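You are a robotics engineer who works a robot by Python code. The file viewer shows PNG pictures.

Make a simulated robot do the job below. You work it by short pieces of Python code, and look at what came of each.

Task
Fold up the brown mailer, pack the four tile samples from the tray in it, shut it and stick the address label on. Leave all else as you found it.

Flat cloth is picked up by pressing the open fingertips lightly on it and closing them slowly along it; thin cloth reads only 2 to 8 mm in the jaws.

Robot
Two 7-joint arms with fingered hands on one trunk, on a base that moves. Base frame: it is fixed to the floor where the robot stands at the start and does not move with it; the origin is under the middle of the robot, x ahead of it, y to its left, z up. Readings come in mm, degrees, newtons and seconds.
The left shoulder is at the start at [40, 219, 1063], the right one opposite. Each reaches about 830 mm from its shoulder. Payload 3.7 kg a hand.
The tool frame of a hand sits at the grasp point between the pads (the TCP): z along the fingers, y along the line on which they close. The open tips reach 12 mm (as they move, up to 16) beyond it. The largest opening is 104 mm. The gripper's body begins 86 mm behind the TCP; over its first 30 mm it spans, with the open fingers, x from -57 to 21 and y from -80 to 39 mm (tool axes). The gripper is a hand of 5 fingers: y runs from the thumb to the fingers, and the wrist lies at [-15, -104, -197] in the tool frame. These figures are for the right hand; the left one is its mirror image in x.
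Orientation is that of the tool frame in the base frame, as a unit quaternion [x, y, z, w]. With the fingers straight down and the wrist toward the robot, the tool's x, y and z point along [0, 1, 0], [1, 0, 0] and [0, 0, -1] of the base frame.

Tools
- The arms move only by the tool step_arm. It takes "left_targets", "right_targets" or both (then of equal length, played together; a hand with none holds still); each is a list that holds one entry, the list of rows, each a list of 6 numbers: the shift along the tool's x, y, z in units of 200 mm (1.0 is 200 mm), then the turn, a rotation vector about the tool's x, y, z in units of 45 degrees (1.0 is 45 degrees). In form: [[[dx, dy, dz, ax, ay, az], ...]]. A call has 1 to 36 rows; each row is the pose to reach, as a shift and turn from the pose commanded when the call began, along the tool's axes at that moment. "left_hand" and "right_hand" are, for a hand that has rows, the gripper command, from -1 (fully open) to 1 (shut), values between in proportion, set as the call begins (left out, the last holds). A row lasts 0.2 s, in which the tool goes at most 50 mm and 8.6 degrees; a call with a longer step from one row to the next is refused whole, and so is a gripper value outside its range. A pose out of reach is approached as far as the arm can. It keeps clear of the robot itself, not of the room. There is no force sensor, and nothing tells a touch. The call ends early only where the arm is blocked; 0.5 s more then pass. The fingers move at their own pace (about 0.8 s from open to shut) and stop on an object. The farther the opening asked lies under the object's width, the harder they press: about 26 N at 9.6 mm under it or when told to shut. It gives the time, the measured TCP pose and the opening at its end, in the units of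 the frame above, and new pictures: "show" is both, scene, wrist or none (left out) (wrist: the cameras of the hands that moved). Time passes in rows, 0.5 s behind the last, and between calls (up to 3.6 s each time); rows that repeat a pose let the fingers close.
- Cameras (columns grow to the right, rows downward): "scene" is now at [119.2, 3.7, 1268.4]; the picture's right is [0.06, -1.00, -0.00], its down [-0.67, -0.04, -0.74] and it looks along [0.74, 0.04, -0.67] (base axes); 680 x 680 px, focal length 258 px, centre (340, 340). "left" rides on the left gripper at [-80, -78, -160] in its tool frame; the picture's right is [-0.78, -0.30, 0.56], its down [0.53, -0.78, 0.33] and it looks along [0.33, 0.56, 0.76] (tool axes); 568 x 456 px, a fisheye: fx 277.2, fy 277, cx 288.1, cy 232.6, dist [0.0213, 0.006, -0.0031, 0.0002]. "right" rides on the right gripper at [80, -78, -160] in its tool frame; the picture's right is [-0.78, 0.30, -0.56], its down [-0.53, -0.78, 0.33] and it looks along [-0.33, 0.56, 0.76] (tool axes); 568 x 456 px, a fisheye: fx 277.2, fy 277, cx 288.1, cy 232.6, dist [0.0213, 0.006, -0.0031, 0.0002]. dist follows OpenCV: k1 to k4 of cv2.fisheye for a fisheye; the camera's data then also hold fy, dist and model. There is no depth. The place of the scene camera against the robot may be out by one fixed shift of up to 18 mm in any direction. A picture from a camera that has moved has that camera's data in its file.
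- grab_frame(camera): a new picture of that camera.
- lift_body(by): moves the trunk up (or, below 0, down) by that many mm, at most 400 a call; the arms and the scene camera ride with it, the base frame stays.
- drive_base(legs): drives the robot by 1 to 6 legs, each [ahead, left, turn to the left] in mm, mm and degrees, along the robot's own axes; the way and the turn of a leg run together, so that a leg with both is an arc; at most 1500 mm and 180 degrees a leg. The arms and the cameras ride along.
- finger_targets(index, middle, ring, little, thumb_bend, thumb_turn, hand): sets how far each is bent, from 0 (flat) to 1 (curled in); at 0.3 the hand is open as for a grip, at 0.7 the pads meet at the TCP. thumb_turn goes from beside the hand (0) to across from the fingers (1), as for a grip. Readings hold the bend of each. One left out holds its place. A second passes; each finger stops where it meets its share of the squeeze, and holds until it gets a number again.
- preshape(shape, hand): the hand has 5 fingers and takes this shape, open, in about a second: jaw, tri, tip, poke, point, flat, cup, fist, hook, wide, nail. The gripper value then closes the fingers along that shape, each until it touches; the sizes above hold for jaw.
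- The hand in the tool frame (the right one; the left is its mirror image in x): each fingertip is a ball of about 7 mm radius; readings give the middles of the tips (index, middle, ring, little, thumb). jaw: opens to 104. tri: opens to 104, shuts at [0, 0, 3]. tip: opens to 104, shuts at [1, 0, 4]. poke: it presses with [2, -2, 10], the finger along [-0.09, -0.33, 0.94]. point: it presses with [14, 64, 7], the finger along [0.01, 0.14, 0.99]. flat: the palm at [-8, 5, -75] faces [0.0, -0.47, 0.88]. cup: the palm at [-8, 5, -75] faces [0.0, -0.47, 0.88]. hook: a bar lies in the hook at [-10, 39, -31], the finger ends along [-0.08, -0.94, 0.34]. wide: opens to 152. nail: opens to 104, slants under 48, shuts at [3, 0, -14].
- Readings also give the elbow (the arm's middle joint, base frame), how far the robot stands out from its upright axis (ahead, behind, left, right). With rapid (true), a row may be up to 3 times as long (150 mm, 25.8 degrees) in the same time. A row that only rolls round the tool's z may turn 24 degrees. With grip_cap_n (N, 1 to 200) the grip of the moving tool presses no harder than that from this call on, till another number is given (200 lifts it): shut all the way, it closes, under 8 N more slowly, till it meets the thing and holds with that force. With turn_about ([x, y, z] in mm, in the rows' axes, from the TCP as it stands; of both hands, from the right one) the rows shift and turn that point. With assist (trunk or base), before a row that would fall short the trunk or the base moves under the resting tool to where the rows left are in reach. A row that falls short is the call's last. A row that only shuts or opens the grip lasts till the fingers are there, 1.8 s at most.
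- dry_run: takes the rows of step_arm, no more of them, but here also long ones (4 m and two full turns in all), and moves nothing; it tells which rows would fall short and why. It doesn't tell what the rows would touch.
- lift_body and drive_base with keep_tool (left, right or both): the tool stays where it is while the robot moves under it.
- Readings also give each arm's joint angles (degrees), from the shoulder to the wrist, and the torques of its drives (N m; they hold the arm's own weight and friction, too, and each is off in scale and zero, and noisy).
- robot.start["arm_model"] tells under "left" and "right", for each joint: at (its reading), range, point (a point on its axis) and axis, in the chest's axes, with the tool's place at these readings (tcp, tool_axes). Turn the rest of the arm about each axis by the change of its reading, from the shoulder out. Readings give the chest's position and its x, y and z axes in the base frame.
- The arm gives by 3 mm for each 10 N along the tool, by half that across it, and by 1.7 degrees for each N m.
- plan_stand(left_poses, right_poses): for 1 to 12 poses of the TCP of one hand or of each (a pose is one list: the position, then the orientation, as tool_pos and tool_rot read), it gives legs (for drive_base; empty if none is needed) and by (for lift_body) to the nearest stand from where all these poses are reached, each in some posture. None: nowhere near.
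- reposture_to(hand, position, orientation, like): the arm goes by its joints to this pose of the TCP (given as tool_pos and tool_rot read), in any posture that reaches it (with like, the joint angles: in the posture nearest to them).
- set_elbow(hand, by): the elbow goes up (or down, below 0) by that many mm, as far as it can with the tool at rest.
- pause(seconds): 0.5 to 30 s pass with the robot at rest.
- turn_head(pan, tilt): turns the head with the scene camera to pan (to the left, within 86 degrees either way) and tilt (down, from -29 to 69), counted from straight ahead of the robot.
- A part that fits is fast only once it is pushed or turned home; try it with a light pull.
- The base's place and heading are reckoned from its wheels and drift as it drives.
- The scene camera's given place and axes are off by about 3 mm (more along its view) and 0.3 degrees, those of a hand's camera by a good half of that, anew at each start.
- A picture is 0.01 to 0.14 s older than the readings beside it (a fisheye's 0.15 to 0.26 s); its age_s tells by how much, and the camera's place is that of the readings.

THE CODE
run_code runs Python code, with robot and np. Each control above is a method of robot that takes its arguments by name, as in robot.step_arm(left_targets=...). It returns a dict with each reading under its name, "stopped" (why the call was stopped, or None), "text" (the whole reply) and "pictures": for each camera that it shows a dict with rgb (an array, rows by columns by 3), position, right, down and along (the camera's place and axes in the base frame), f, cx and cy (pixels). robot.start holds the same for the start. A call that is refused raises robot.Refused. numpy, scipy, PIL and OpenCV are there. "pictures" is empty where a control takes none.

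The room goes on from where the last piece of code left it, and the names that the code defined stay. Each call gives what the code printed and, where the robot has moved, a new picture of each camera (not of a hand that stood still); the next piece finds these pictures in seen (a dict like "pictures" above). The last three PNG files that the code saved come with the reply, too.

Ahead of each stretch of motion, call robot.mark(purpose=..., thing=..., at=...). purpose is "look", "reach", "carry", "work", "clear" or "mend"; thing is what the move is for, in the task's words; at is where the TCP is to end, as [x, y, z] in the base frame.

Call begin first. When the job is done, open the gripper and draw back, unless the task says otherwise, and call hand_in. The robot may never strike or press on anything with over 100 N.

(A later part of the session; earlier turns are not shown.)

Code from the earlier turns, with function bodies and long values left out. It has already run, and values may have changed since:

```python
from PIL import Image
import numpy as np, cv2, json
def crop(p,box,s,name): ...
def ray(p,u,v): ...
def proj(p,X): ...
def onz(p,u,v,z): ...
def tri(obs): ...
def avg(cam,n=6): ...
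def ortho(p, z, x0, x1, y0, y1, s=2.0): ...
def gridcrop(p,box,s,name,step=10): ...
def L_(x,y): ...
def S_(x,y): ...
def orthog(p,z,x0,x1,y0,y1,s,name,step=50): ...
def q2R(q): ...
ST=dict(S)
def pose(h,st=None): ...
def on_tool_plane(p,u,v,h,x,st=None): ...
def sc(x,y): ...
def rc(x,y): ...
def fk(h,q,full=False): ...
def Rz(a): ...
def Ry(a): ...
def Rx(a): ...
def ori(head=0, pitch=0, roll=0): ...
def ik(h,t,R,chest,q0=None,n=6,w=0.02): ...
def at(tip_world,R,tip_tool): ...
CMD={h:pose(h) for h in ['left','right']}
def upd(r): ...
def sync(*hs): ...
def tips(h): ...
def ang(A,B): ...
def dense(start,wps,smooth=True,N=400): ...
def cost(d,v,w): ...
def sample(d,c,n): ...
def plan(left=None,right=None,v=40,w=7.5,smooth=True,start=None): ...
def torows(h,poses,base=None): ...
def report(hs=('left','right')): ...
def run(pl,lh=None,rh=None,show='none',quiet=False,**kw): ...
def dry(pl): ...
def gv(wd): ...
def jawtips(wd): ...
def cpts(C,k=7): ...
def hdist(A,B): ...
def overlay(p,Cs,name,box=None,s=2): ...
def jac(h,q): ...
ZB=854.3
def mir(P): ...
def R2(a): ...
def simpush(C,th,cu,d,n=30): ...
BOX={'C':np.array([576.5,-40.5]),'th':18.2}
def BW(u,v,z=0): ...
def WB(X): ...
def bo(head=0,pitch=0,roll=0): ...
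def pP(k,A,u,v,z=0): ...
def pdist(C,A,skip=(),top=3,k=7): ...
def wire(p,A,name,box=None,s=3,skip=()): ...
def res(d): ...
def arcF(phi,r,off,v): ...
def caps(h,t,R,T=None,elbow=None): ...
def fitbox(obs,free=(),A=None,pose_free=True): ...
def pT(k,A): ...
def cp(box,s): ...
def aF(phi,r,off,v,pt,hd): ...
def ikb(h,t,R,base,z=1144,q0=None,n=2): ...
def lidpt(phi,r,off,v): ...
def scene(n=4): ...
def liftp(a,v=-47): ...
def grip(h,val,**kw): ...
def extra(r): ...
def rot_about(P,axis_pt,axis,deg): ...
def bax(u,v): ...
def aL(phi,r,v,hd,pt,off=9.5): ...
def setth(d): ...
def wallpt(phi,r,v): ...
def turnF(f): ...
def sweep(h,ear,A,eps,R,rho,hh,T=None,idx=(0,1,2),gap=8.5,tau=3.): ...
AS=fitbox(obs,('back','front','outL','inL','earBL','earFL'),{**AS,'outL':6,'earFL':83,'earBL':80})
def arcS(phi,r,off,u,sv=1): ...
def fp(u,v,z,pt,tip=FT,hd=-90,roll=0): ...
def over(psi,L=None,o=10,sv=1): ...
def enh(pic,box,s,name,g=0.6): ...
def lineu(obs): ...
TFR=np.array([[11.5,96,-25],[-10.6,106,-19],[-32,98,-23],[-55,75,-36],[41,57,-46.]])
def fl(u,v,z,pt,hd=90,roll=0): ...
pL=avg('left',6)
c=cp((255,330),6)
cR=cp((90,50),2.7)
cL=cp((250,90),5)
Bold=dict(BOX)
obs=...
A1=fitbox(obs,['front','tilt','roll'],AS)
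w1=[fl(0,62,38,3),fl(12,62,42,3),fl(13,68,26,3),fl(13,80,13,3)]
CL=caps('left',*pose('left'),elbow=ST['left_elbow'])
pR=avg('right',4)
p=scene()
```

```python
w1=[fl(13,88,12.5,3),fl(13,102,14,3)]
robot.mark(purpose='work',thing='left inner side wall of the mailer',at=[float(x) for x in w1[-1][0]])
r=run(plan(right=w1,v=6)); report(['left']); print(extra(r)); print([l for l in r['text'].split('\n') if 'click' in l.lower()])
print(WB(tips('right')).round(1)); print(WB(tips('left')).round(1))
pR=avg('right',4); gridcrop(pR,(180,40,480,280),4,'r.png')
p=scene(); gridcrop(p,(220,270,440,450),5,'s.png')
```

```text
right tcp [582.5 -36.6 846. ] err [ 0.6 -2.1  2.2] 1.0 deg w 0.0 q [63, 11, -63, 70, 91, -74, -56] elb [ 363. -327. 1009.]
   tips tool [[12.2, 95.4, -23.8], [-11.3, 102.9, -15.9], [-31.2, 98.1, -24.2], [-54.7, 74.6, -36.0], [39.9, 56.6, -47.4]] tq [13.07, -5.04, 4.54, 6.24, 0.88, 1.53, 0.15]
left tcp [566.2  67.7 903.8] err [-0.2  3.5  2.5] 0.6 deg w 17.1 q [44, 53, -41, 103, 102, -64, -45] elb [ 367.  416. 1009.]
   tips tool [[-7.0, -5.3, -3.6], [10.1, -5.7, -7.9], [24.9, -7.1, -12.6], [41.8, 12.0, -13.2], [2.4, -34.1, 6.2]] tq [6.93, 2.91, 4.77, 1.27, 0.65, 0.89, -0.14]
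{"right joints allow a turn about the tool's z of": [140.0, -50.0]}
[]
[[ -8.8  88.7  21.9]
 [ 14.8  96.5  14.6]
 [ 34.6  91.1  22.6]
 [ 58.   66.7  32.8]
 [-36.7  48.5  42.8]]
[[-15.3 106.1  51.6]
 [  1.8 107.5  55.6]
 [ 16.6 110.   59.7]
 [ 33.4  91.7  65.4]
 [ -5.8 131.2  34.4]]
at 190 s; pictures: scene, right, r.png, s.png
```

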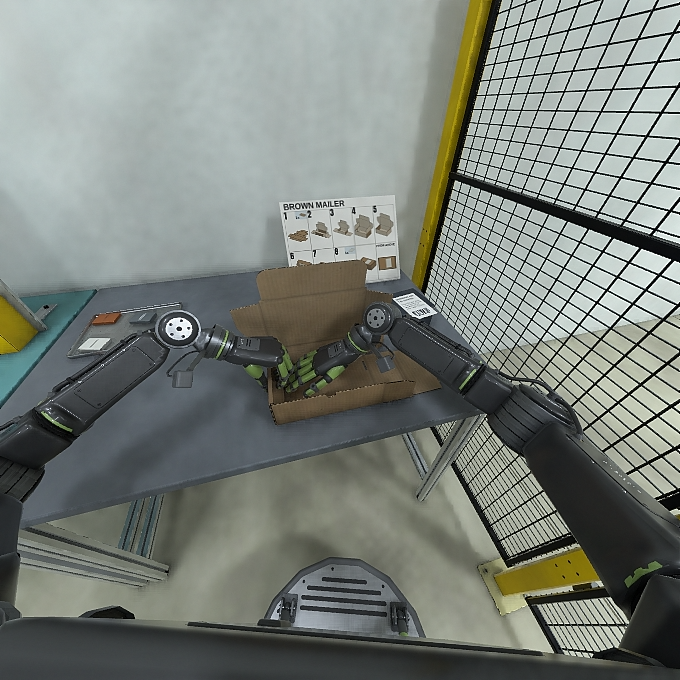

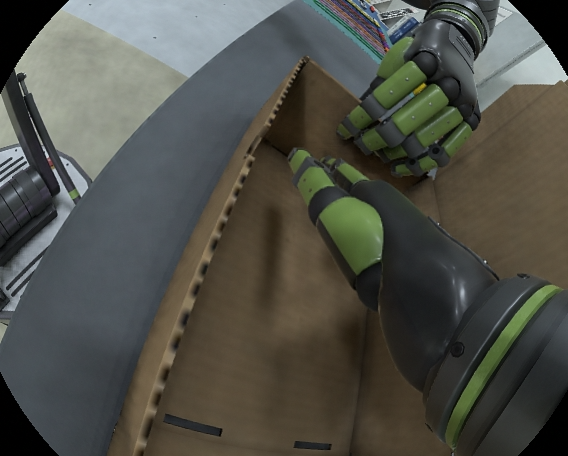

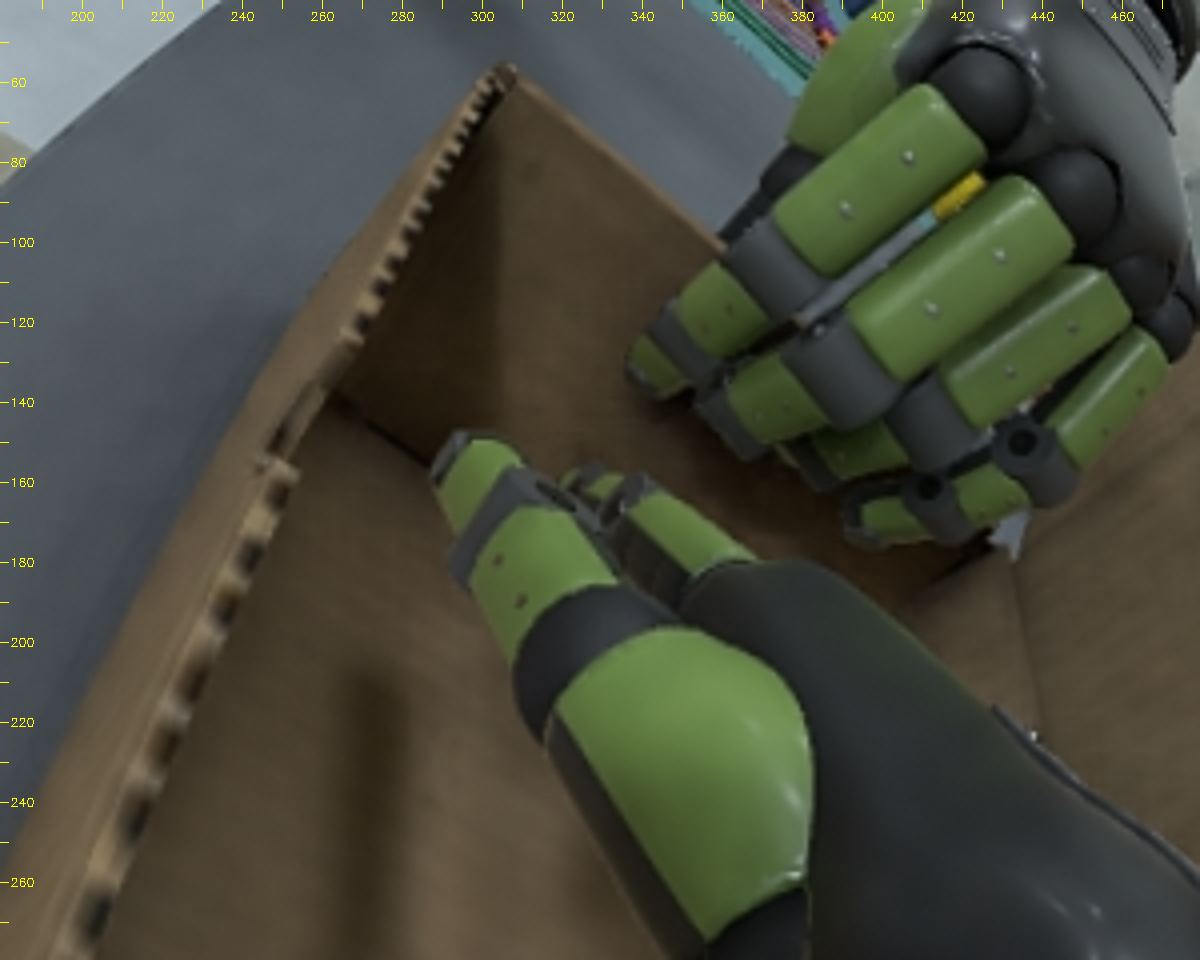

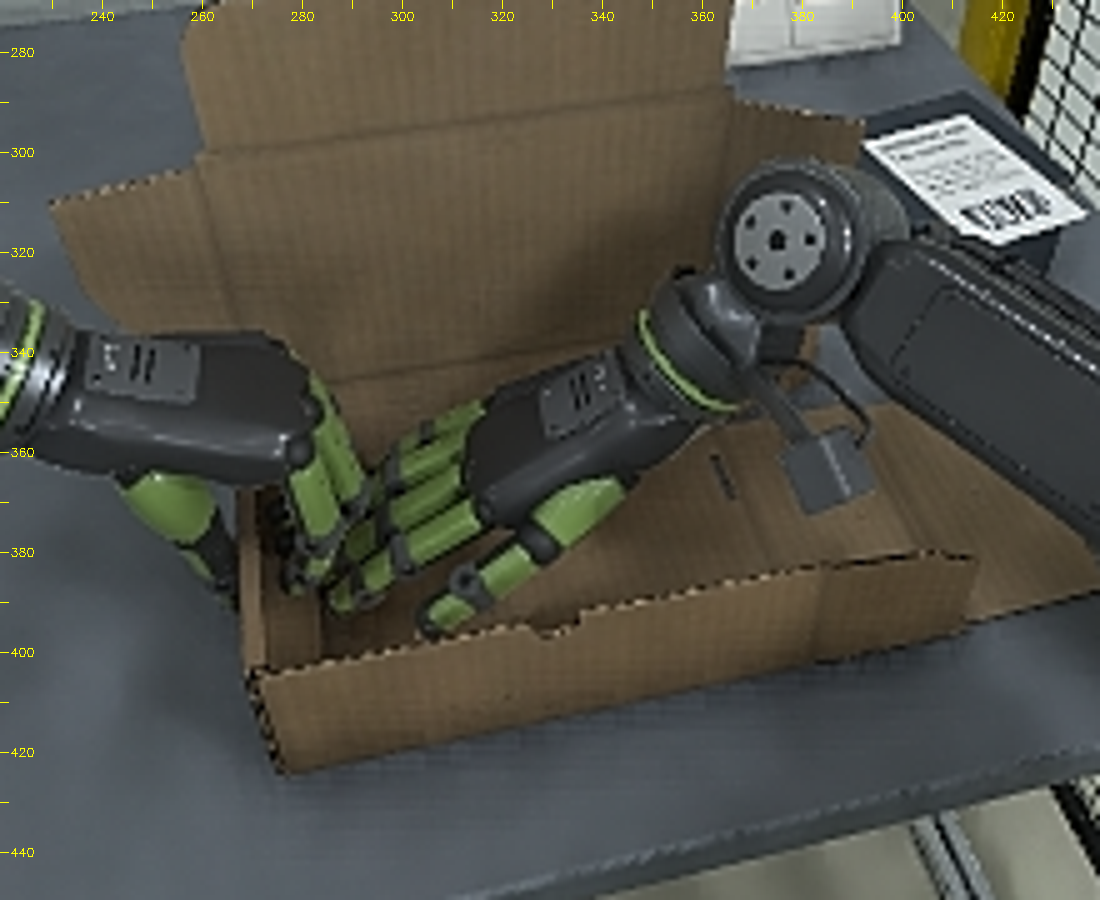

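```python
pR=avg('right',6); pL=avg('left',6); p=scene(6)
enh(pR,(120,40,460,456),2.6,'r.png',g=.8)
gridcrop(p,(255,330,455,440),6,'s.png')
enh(pL,(250,90,430,370),4,'l.png',g=.8)
```

```text
at 190 s; pictures: r.png, s.png, l.png
```

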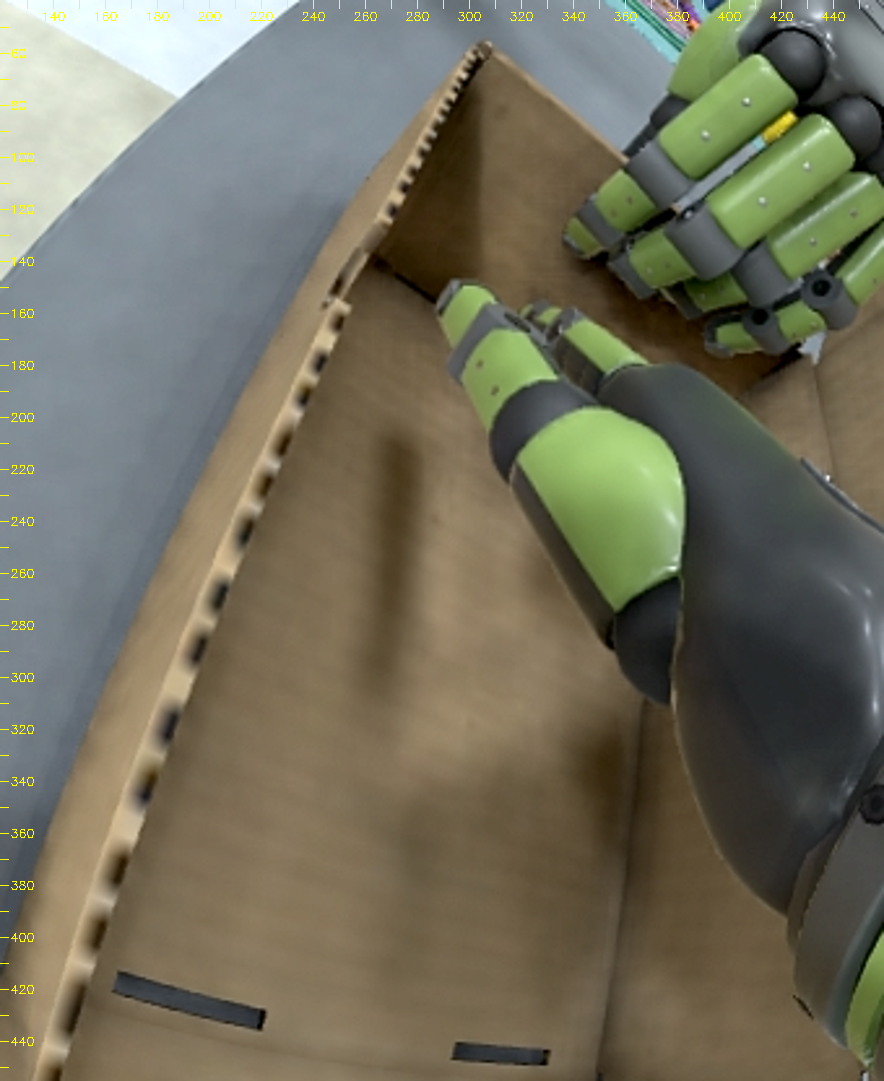

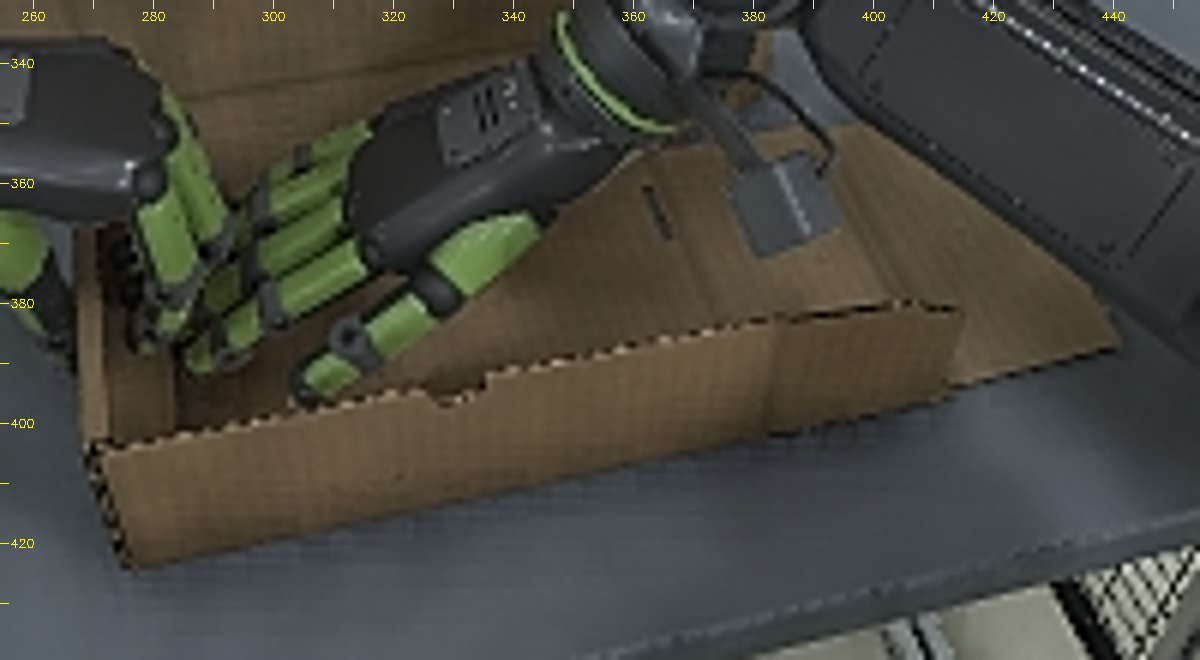

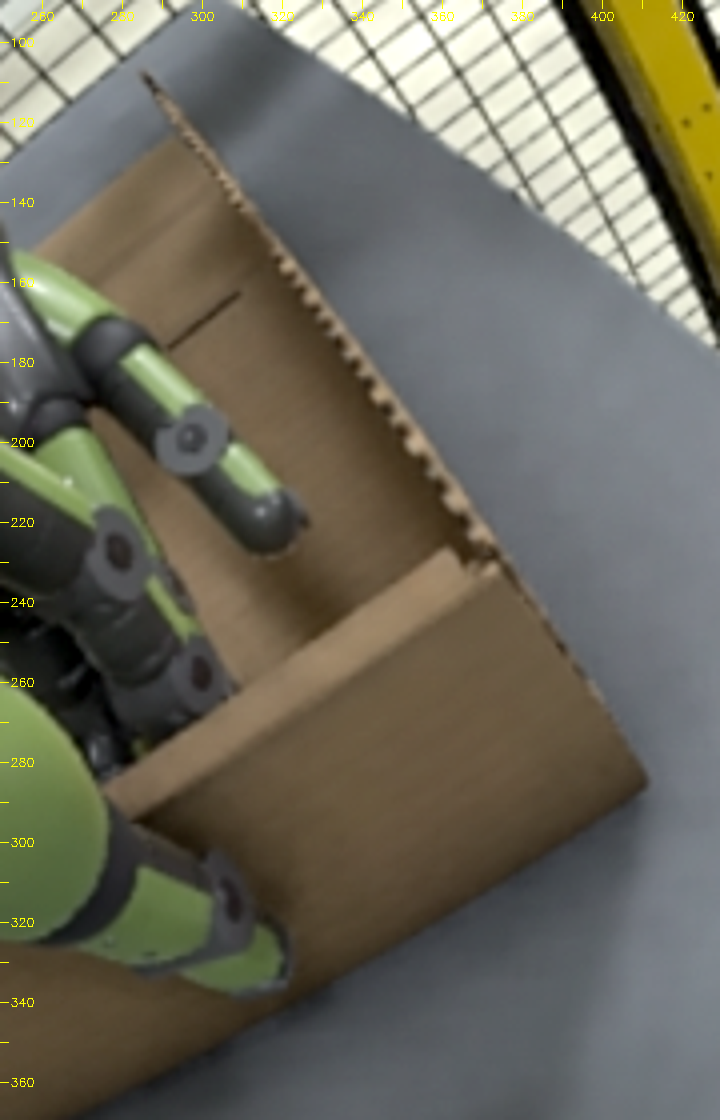

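```python
c=cp((255,330),6); cR=cp((120,40),2.6); cL=cp((250,90),4)
obs=[(p,c(127,570),'base',(-77,119.5,-1.2)),(p,c(1122,347),'inR',(-72,-272)),(p,c(660,212),'base',(40,-113.5)),(p,c(103,452),'front',(-149,115)),(p,c(765,438),'base',(-77,-115,-1.2)),
 (pR,cR(189,1001),'base',(-40,-113.5)),(pR,cR(500,1054),'base',(40,-113.5)),(pL,cL(648,783),'base',(-77,119.5,-1.2)),(pR,cR(480,45),'front',(-149,115)),(pL,cL(492,548),'front',(-149,115))]
A1=fitbox(obs,['front','tilt','roll'],AS)
def WBt(X,A):
    T=pT('base',A); return (np.asarray(X)-T[:3,3])@T[:3,:3]
print(WBt(tips('right'),A1).round(1)); print(WBt(tips('left'),A1).round(1))
print('foot',WB(onz(p,*c(174,420),ZB)),WB(onz(pR,*cR(410,285),ZB)))
```

```text
C [586.5 -25.3] th 6.4 {'back': 84, 'lid': 8, 'front': 87.9, 'earBR': -24.7, 'earBL': 90, 'earFR': -1.3, 'earFL': 90, 'wingR': 0.3, 'wingL': -21.1, 'tuck': 0.8, 'tilt': 0.5, 'outL': 90, 'inL': 166, 'roll': 0.2} res [ 0.1  1.6  1.   2.3  0.3  2.2  0.2  1.1 -1.1  2.   1.2  1.7  0.7  1.1
  2.3  2.1  0.5 -1.2 -0.9 -0.4]
[[-11.1  83.4  20.8]
 [ 13.   89.8  13.7]
 [ 32.4  83.1  21.9]
 [ 54.   57.3  32.4]
 [-41.8  45.2  41.6]]
[[-16.8 101.4  50.4]
 [  0.3 101.7  54.5]
 [ 15.2 103.3  58.8]
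 [ 30.8  83.9  64.7]
 [ -5.6 125.7  33.2]]
foot [-12.93094352  98.86766057   0.        ] [-46.44093252  97.31290694   0.        ]
at 190 s; pictures: none, as the robot has not moved
```

```python
m=WB(CMD['right'][0]+CMD['right'][1]@TFR[1]); print(m)
w1=[fl(11,m[1]+5,14,3,79),fl(9,m[1]+15,14.5,3,75)]
robot.mark(purpose='work',thing='left inner side wall of the mailer',at=[float(x) for x in w1[-1][0]])
r=run(plan(right=w1,v=6,w=4)); report(['left']); print(extra(r)); print([l for l in r['text'].split('\n') if 'click' in l.lower()])
print(WB(tips('right')).round(1)); print(WB(tips('left')).round(1))
pR=avg('right',4); enh(pR,(120,40,460,456),2.6,'r.png',g=.8)
p=scene(); gridcrop(p,(255,330,455,440),6,'s.png')
```

```text
[11.65055942 95.28571873 14.        ]
right tcp [558.  -19.2 843.2] err [ 1.  -2.4 -1.1] 0.8 deg w 0.0 q [60, 15, -66, 84, 80, -67, -34] elb [ 352. -345.  994.]
   tips tool [[12.2, 95.4, -23.8], [-11.7, 105.1, -22.1], [-31.2, 98.1, -24.2], [-54.7, 74.6, -36.0], [39.9, 56.6, -47.4]] tq [12.89, -6.7, 5.68, 7.97, 1.3, 2.09, -0.21]
left tcp [565.8  68.9 903.4] err [-0.6  4.7  2.1] 0.4 deg w 17.4 q [43, 53, -41, 104, 102, -64, -46] elb [ 360.  414. 1008.]
   tips tool [[-4.0, -12.3, -8.1], [11.2, -8.5, -11.5], [25.9, -11.1, -13.9], [41.8, 12.0, -13.2], [2.2, -41.4, 6.0]] tq [7.78, 2.48, 5.35, 1.65, 0.77, 1.2, -0.16]
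{"right joints allow a turn about the tool's z of": [120.0, -90.0]}
[]
[[-13.8 103.2  17.1]
 [ 11.9 106.1  15.8]
 [ 28.7  94.   17.5]
 [ 44.9  64.5  28.1]
 [-51.2  72.3  39. ]]
[[-13.  110.2  53.6]
 [  1.9 106.3  57.9]
 [ 16.8 108.4  59.5]
 [ 31.1  84.9  65. ]
 [ -5.2 133.9  32.2]]
at 191 s; pictures: scene, right, r.png, s.png
```

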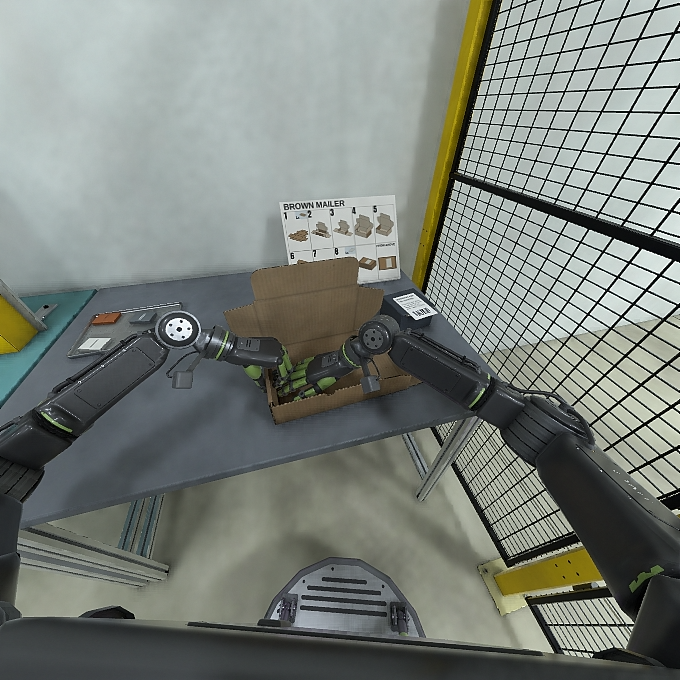

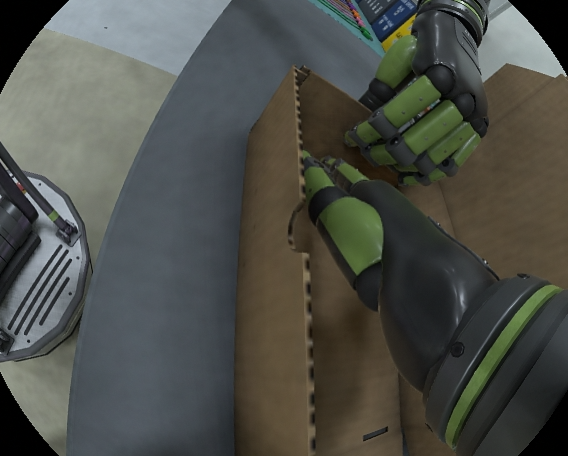

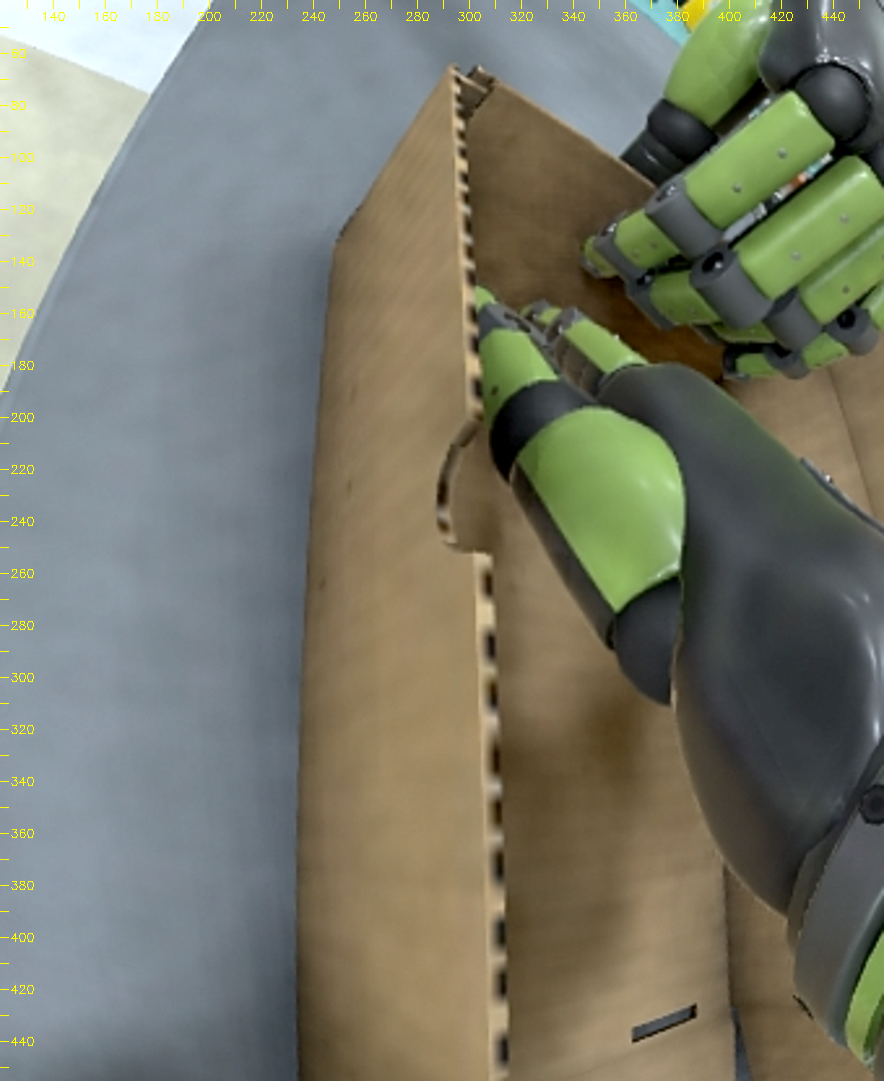

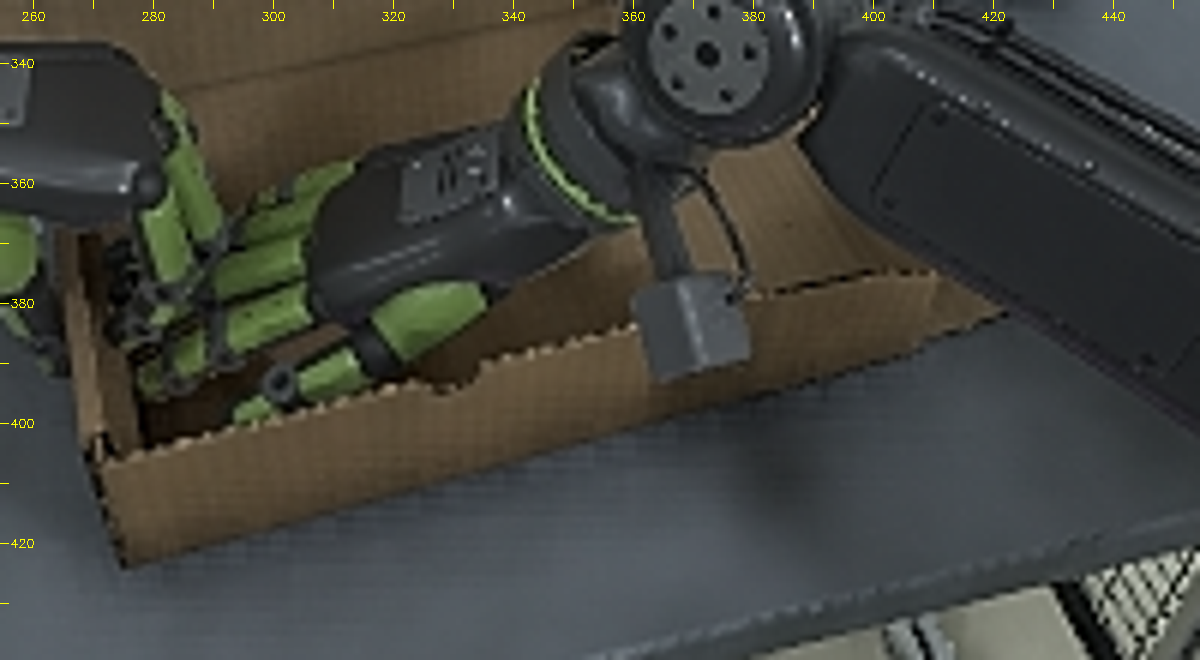

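```python
t,R=CMD['right']; n_=Rz(11.5)@np.array([0,1,0.])
w1=[(t+n_*9,R)]
robot.mark(purpose='work',thing='left inner side wall of the mailer',at=[float(x) for x in w1[-1][0]])
r=run(plan(right=w1,v=4)); report(['left']); print(extra(r)); print([l for l in r['text'].split('\n') if 'click' in l.lower()])
print(WB(tips('right')).round(1)); print(WB(tips('left')).round(1))
pR=avg('right',4); enh(pR,(220,40,460,260),4.5,'r.png',g=.8)
p=scene(); gridcrop(p,(245,330,445,440),6,'s.png')
pL=avg('left',4); enh(pL,(230,120,430,370),4,'l.png',g=.8)
```

```text
right tcp [556.7 -10.6 843.8] err [ 1.5 -2.7 -0.5] 1.4 deg w 95.7 q [60, 14, -66, 84, 79, -66, -32] elb [ 351. -342.  992.]
   tips tool [[12.1, 95.8, -25.3], [-11.1, 105.9, -21.1], [-31.2, 98.1, -24.2], [-54.7, 74.6, -36.0], [39.9, 56.6, -47.4]] tq [12.91, -7.67, 5.95, 9.14, 1.37, 2.47, -0.17]
left tcp [565.4  68.  902.5] err [-1.   3.8  1.2] 0.5 deg w 20.5 q [43, 53, -41, 104, 102, -64, -46] elb [ 362.  415. 1005.]
   tips tool [[-4.0, -12.3, -8.1], [11.2, -8.5, -11.5], [25.9, -11.1, -13.9], [41.8, 12.0, -13.2], [2.9, -43.6, 4.9]] tq [8.78, 2.17, 5.75, 1.39, 0.85, 1.33, -0.19]
{"right joints allow a turn about the tool's z of": [120.0, -90.0]}
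[]
[[-12.9 111.9  19.6]
 [ 12.2 115.2  15.9]
 [ 29.3 101.9  18.6]
 [ 45.   72.2  29.2]
 [-51.   81.1  39.7]]
[[-13.5 109.3  52.7]
 [  1.4 105.5  56.9]
 [ 16.3 107.6  58.5]
 [ 30.6  84.   64. ]
 [ -4.8 135.4  31.7]]
at 192 s; pictures: scene, right, r.png, s.png, l.png
```

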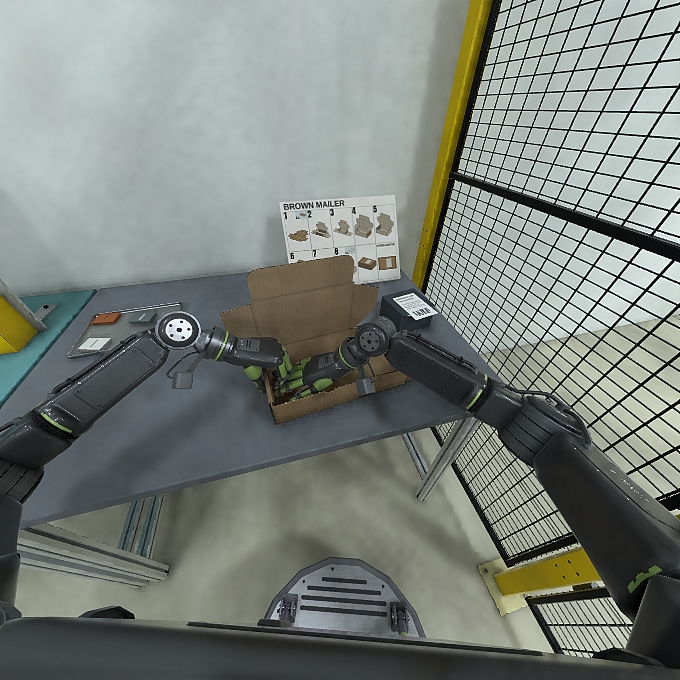

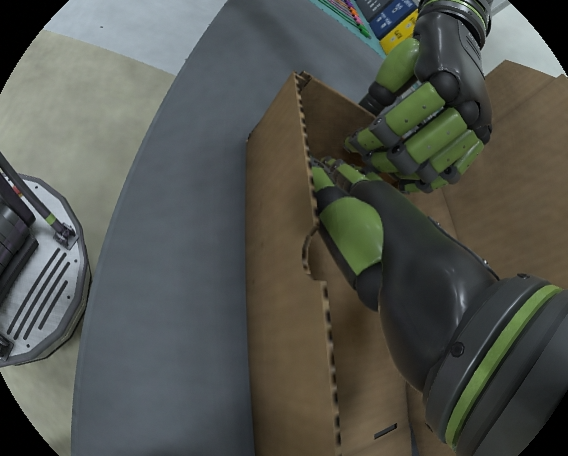

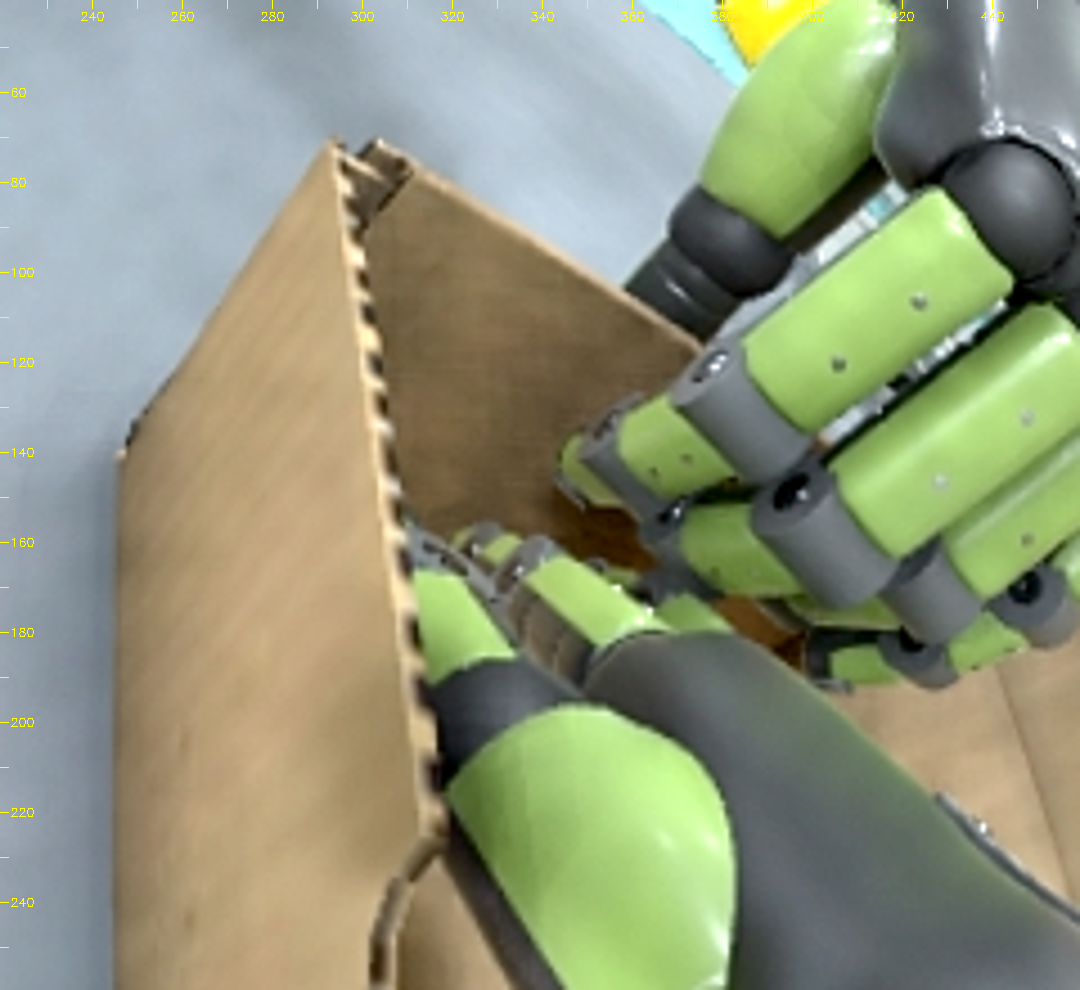

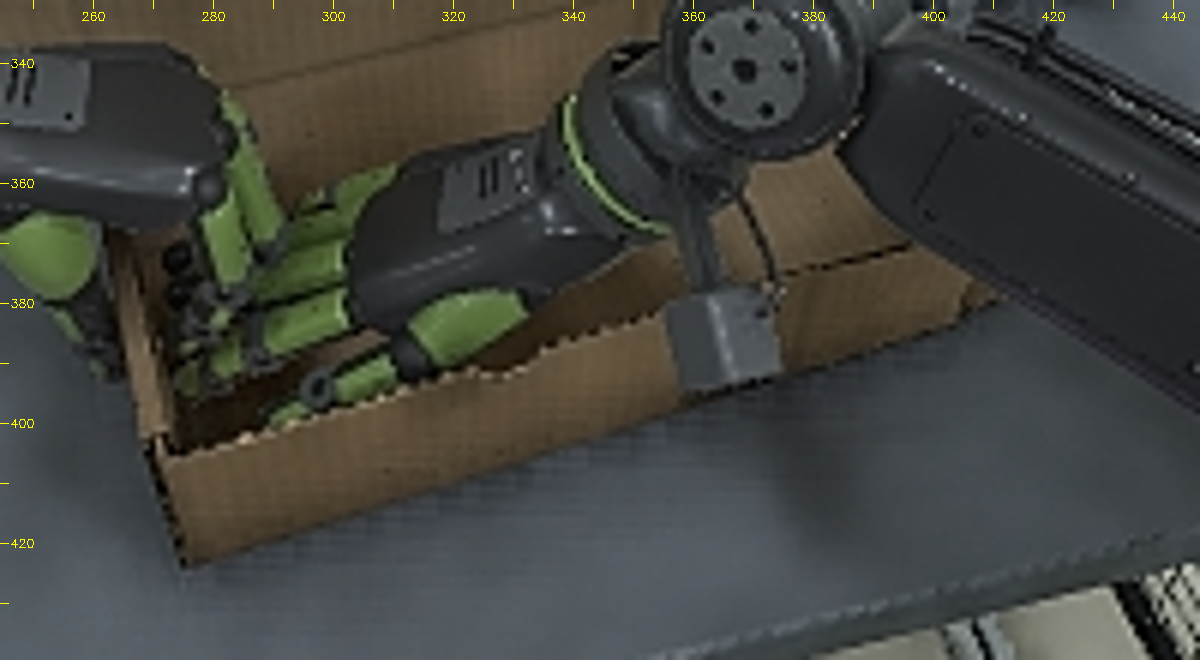

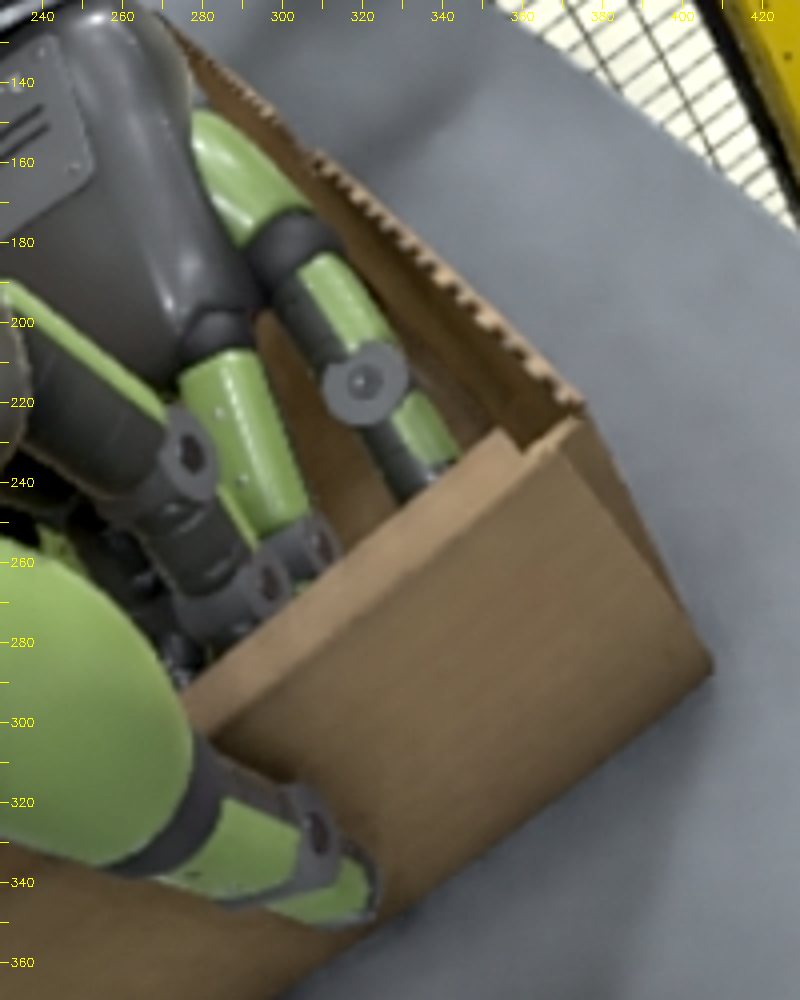

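```python
print(r['text'][-700:])
pL0,pR0=pL,pR
t,R=CMD['right']
w1=[(t+[0,0,-8],R)]
robot.mark(purpose='work',thing='left inner side wall of the mailer',at=[float(x) for x in w1[-1][0]])
r=run(plan(right=w1,v=4)); report(['left']); print(extra(r)); print([l for l in r['text'].split('\n') if 'click' in l.lower()])
print(WB(tips('right')).round(1)); print(WB(tips('left')).round(1))
pR=avg('right',4); pL=avg('left',4)
def side(pics,box,s,name,g=.8):
    ims=[]
    for q in pics: enh(q,box,s,'_t.png',g); ims.append(np.array(Image.open('_t.png')))
    Image.fromarray(np.concatenate(ims,1)).save(name)
side([pR0,pR],(280,55,350,125),9,'r.png'); side([pL0,pL],(320,200,400,280),8,'l.png')
```

```text
ht_shape: flat
right_bend: [0.0, 0.0, 0.0, 0.0, 0.7, 0.0]
right_fingertips: [[12.1, 95.8, -25.3], [-11.1, 105.9, -21.1], [-31.2, 98.1, -24.2], [-54.7, 74.6, -36.0], [39.9, 56.6, -47.4]]
right_joint angles: [59.7, 14.5, -66.0, 84.2, 79.0, -66.1, -32.2]
right_joint torques: [12.91, -7.67, 5.95, 9.14, 1.37, 2.47, -0.17]
right_elbow: [350.7, -341.8, 992.2]
right joints allow a turn about the tool's z of: [120.0, -90.0]
trunk travel left (down, up): [-382.0, 90.0]
robot x, y, heading: [92.7, -7.3, -10.0]
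stands out: [523.0, 356.0, 544.0, 353.0]
chest position: [94.8, -6.4, 1141.3]
chest axes: [[0.9843, -0.1764, -0.002], [0.1764, 0.9843, -0.0011], [0.0021, 0.0007, 1.0]]
head pan, tilt: [3.3, 42.0]
right tcp [557.5 -12.  838.1] err [ 2.3 -4.1  1.8] 1.3 deg w 0.2 q [59, 14, -66, 84, 79, -65, -34] elb [ 352. -339.  991.]
   tips tool [[12.0, 94.2, -22.6], [-10.8, 109.4, -22.8], [-31.2, 98.1, -24.2], [-54.7, 74.6, -36.0], [40.6, 57.3, -47.0]] tq [10.99, -6.23, 4.16, 8.75, 1.13, 1.57, -0.33]
left tcp [565.2  67.7 902. ] err [-1.2  3.5  0.7] 0.6 deg w 22.8 q [43, 53, -41, 104, 102, -64, -46] elb [ 362.  415. 1005.]
   tips tool [[-4.0, -12.3, -8.1], [11.2, -8.5, -11.5], [25.9, -11.1, -13.9], [41.8, 12.0, -13.2], [3.5, -46.4, 4.6]] tq [8.99, 2.66, 6.22, 1.51, 0.95, 1.38, -0.28]
{"right joints allow a turn about the tool's z of": [120.0, -90.0]}
[]
[[-13.1 108.7  12.2]
 [ 13.  116.9  13.4]
 [ 29.4 100.3  14.1]
 [ 45.3  70.5  24.4]
 [-51.3  79.8  34.2]]
[[-13.8 109.   52.2]
 [  1.2 105.2  56.5]
 [ 16.1 107.3  58. ]
 [ 30.4  83.8  63.5]
 [ -4.3 137.9  30.8]]
at 193 s; pictures: scene, right, r.png, _t.png, l.png
```

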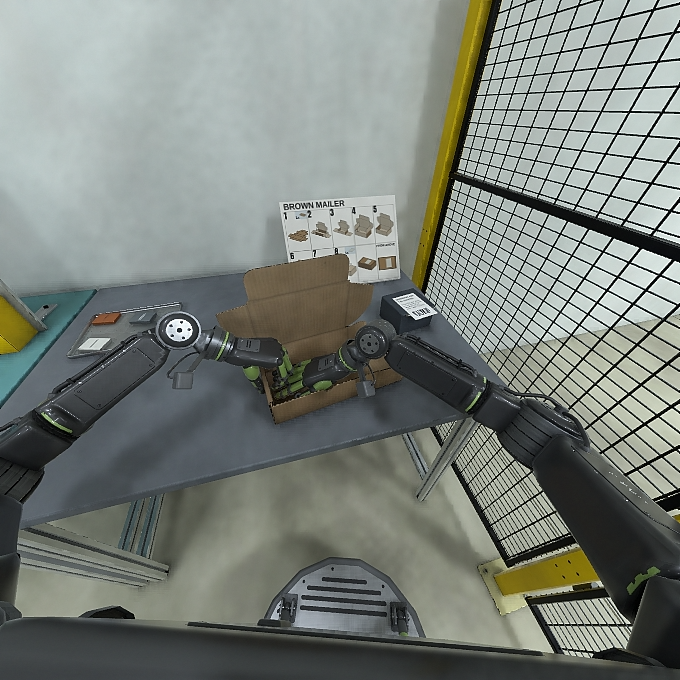

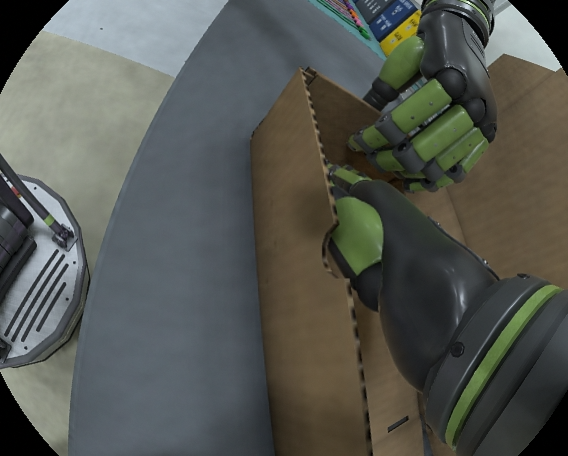

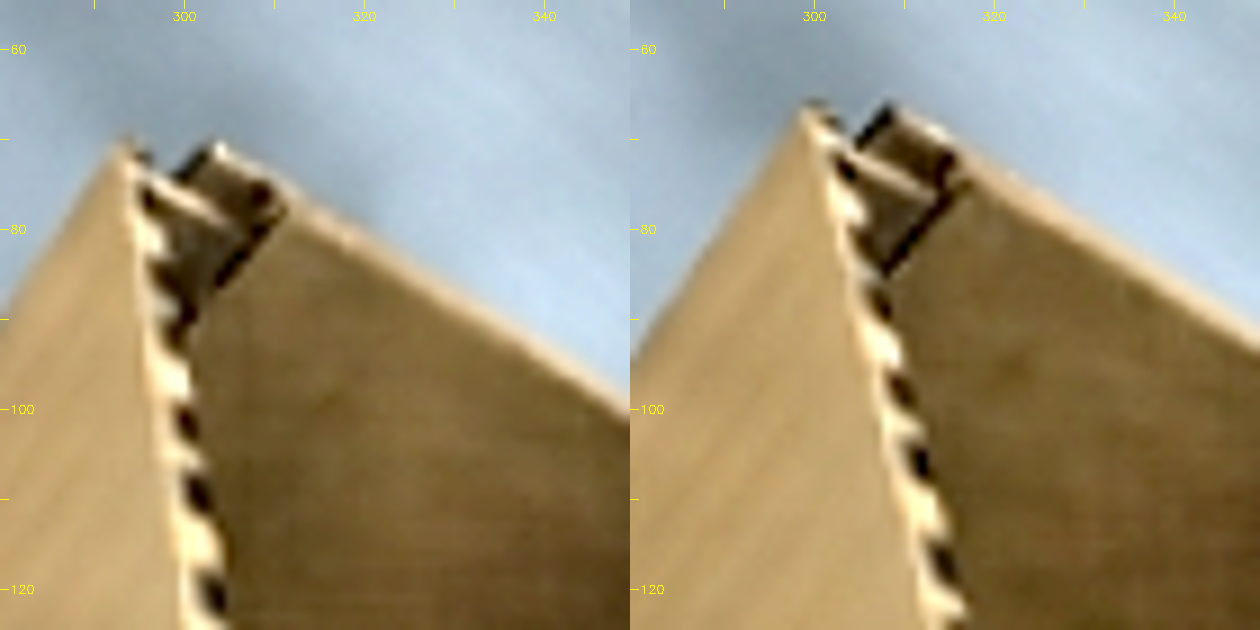

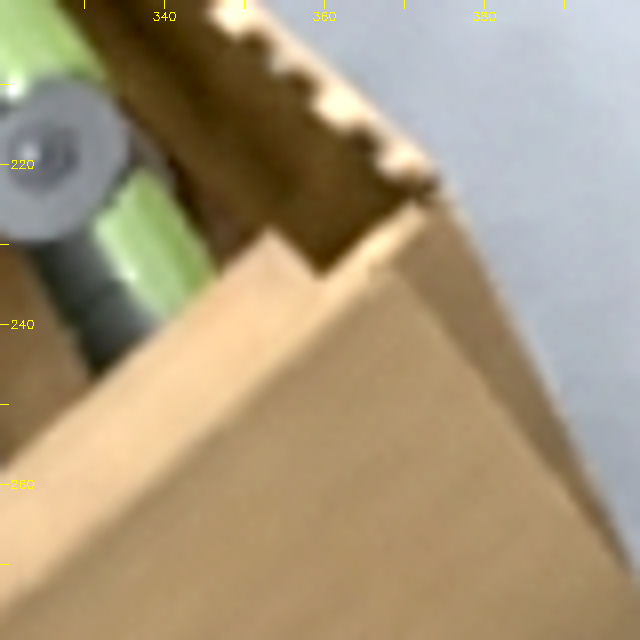

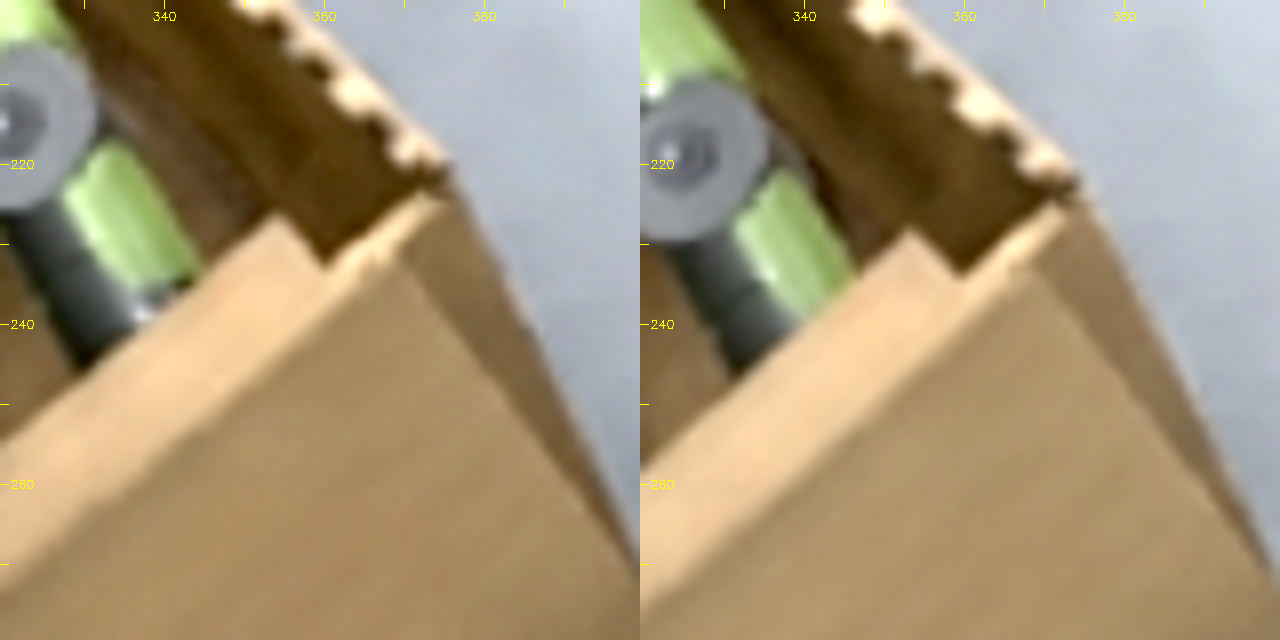

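```python
pR=avg('right',8); pL=avg('left',8); p=scene(8)
gridcrop(p,(205,240,455,440),4.5,'s.png')
enh(pL,(230,130,430,370),4.5,'l.png',g=.8)
enh(pR,(230,50,450,456),2.6,'r.png',g=.8)
```

```text
at 193 s; pictures: s.png, l.png, r.png
```

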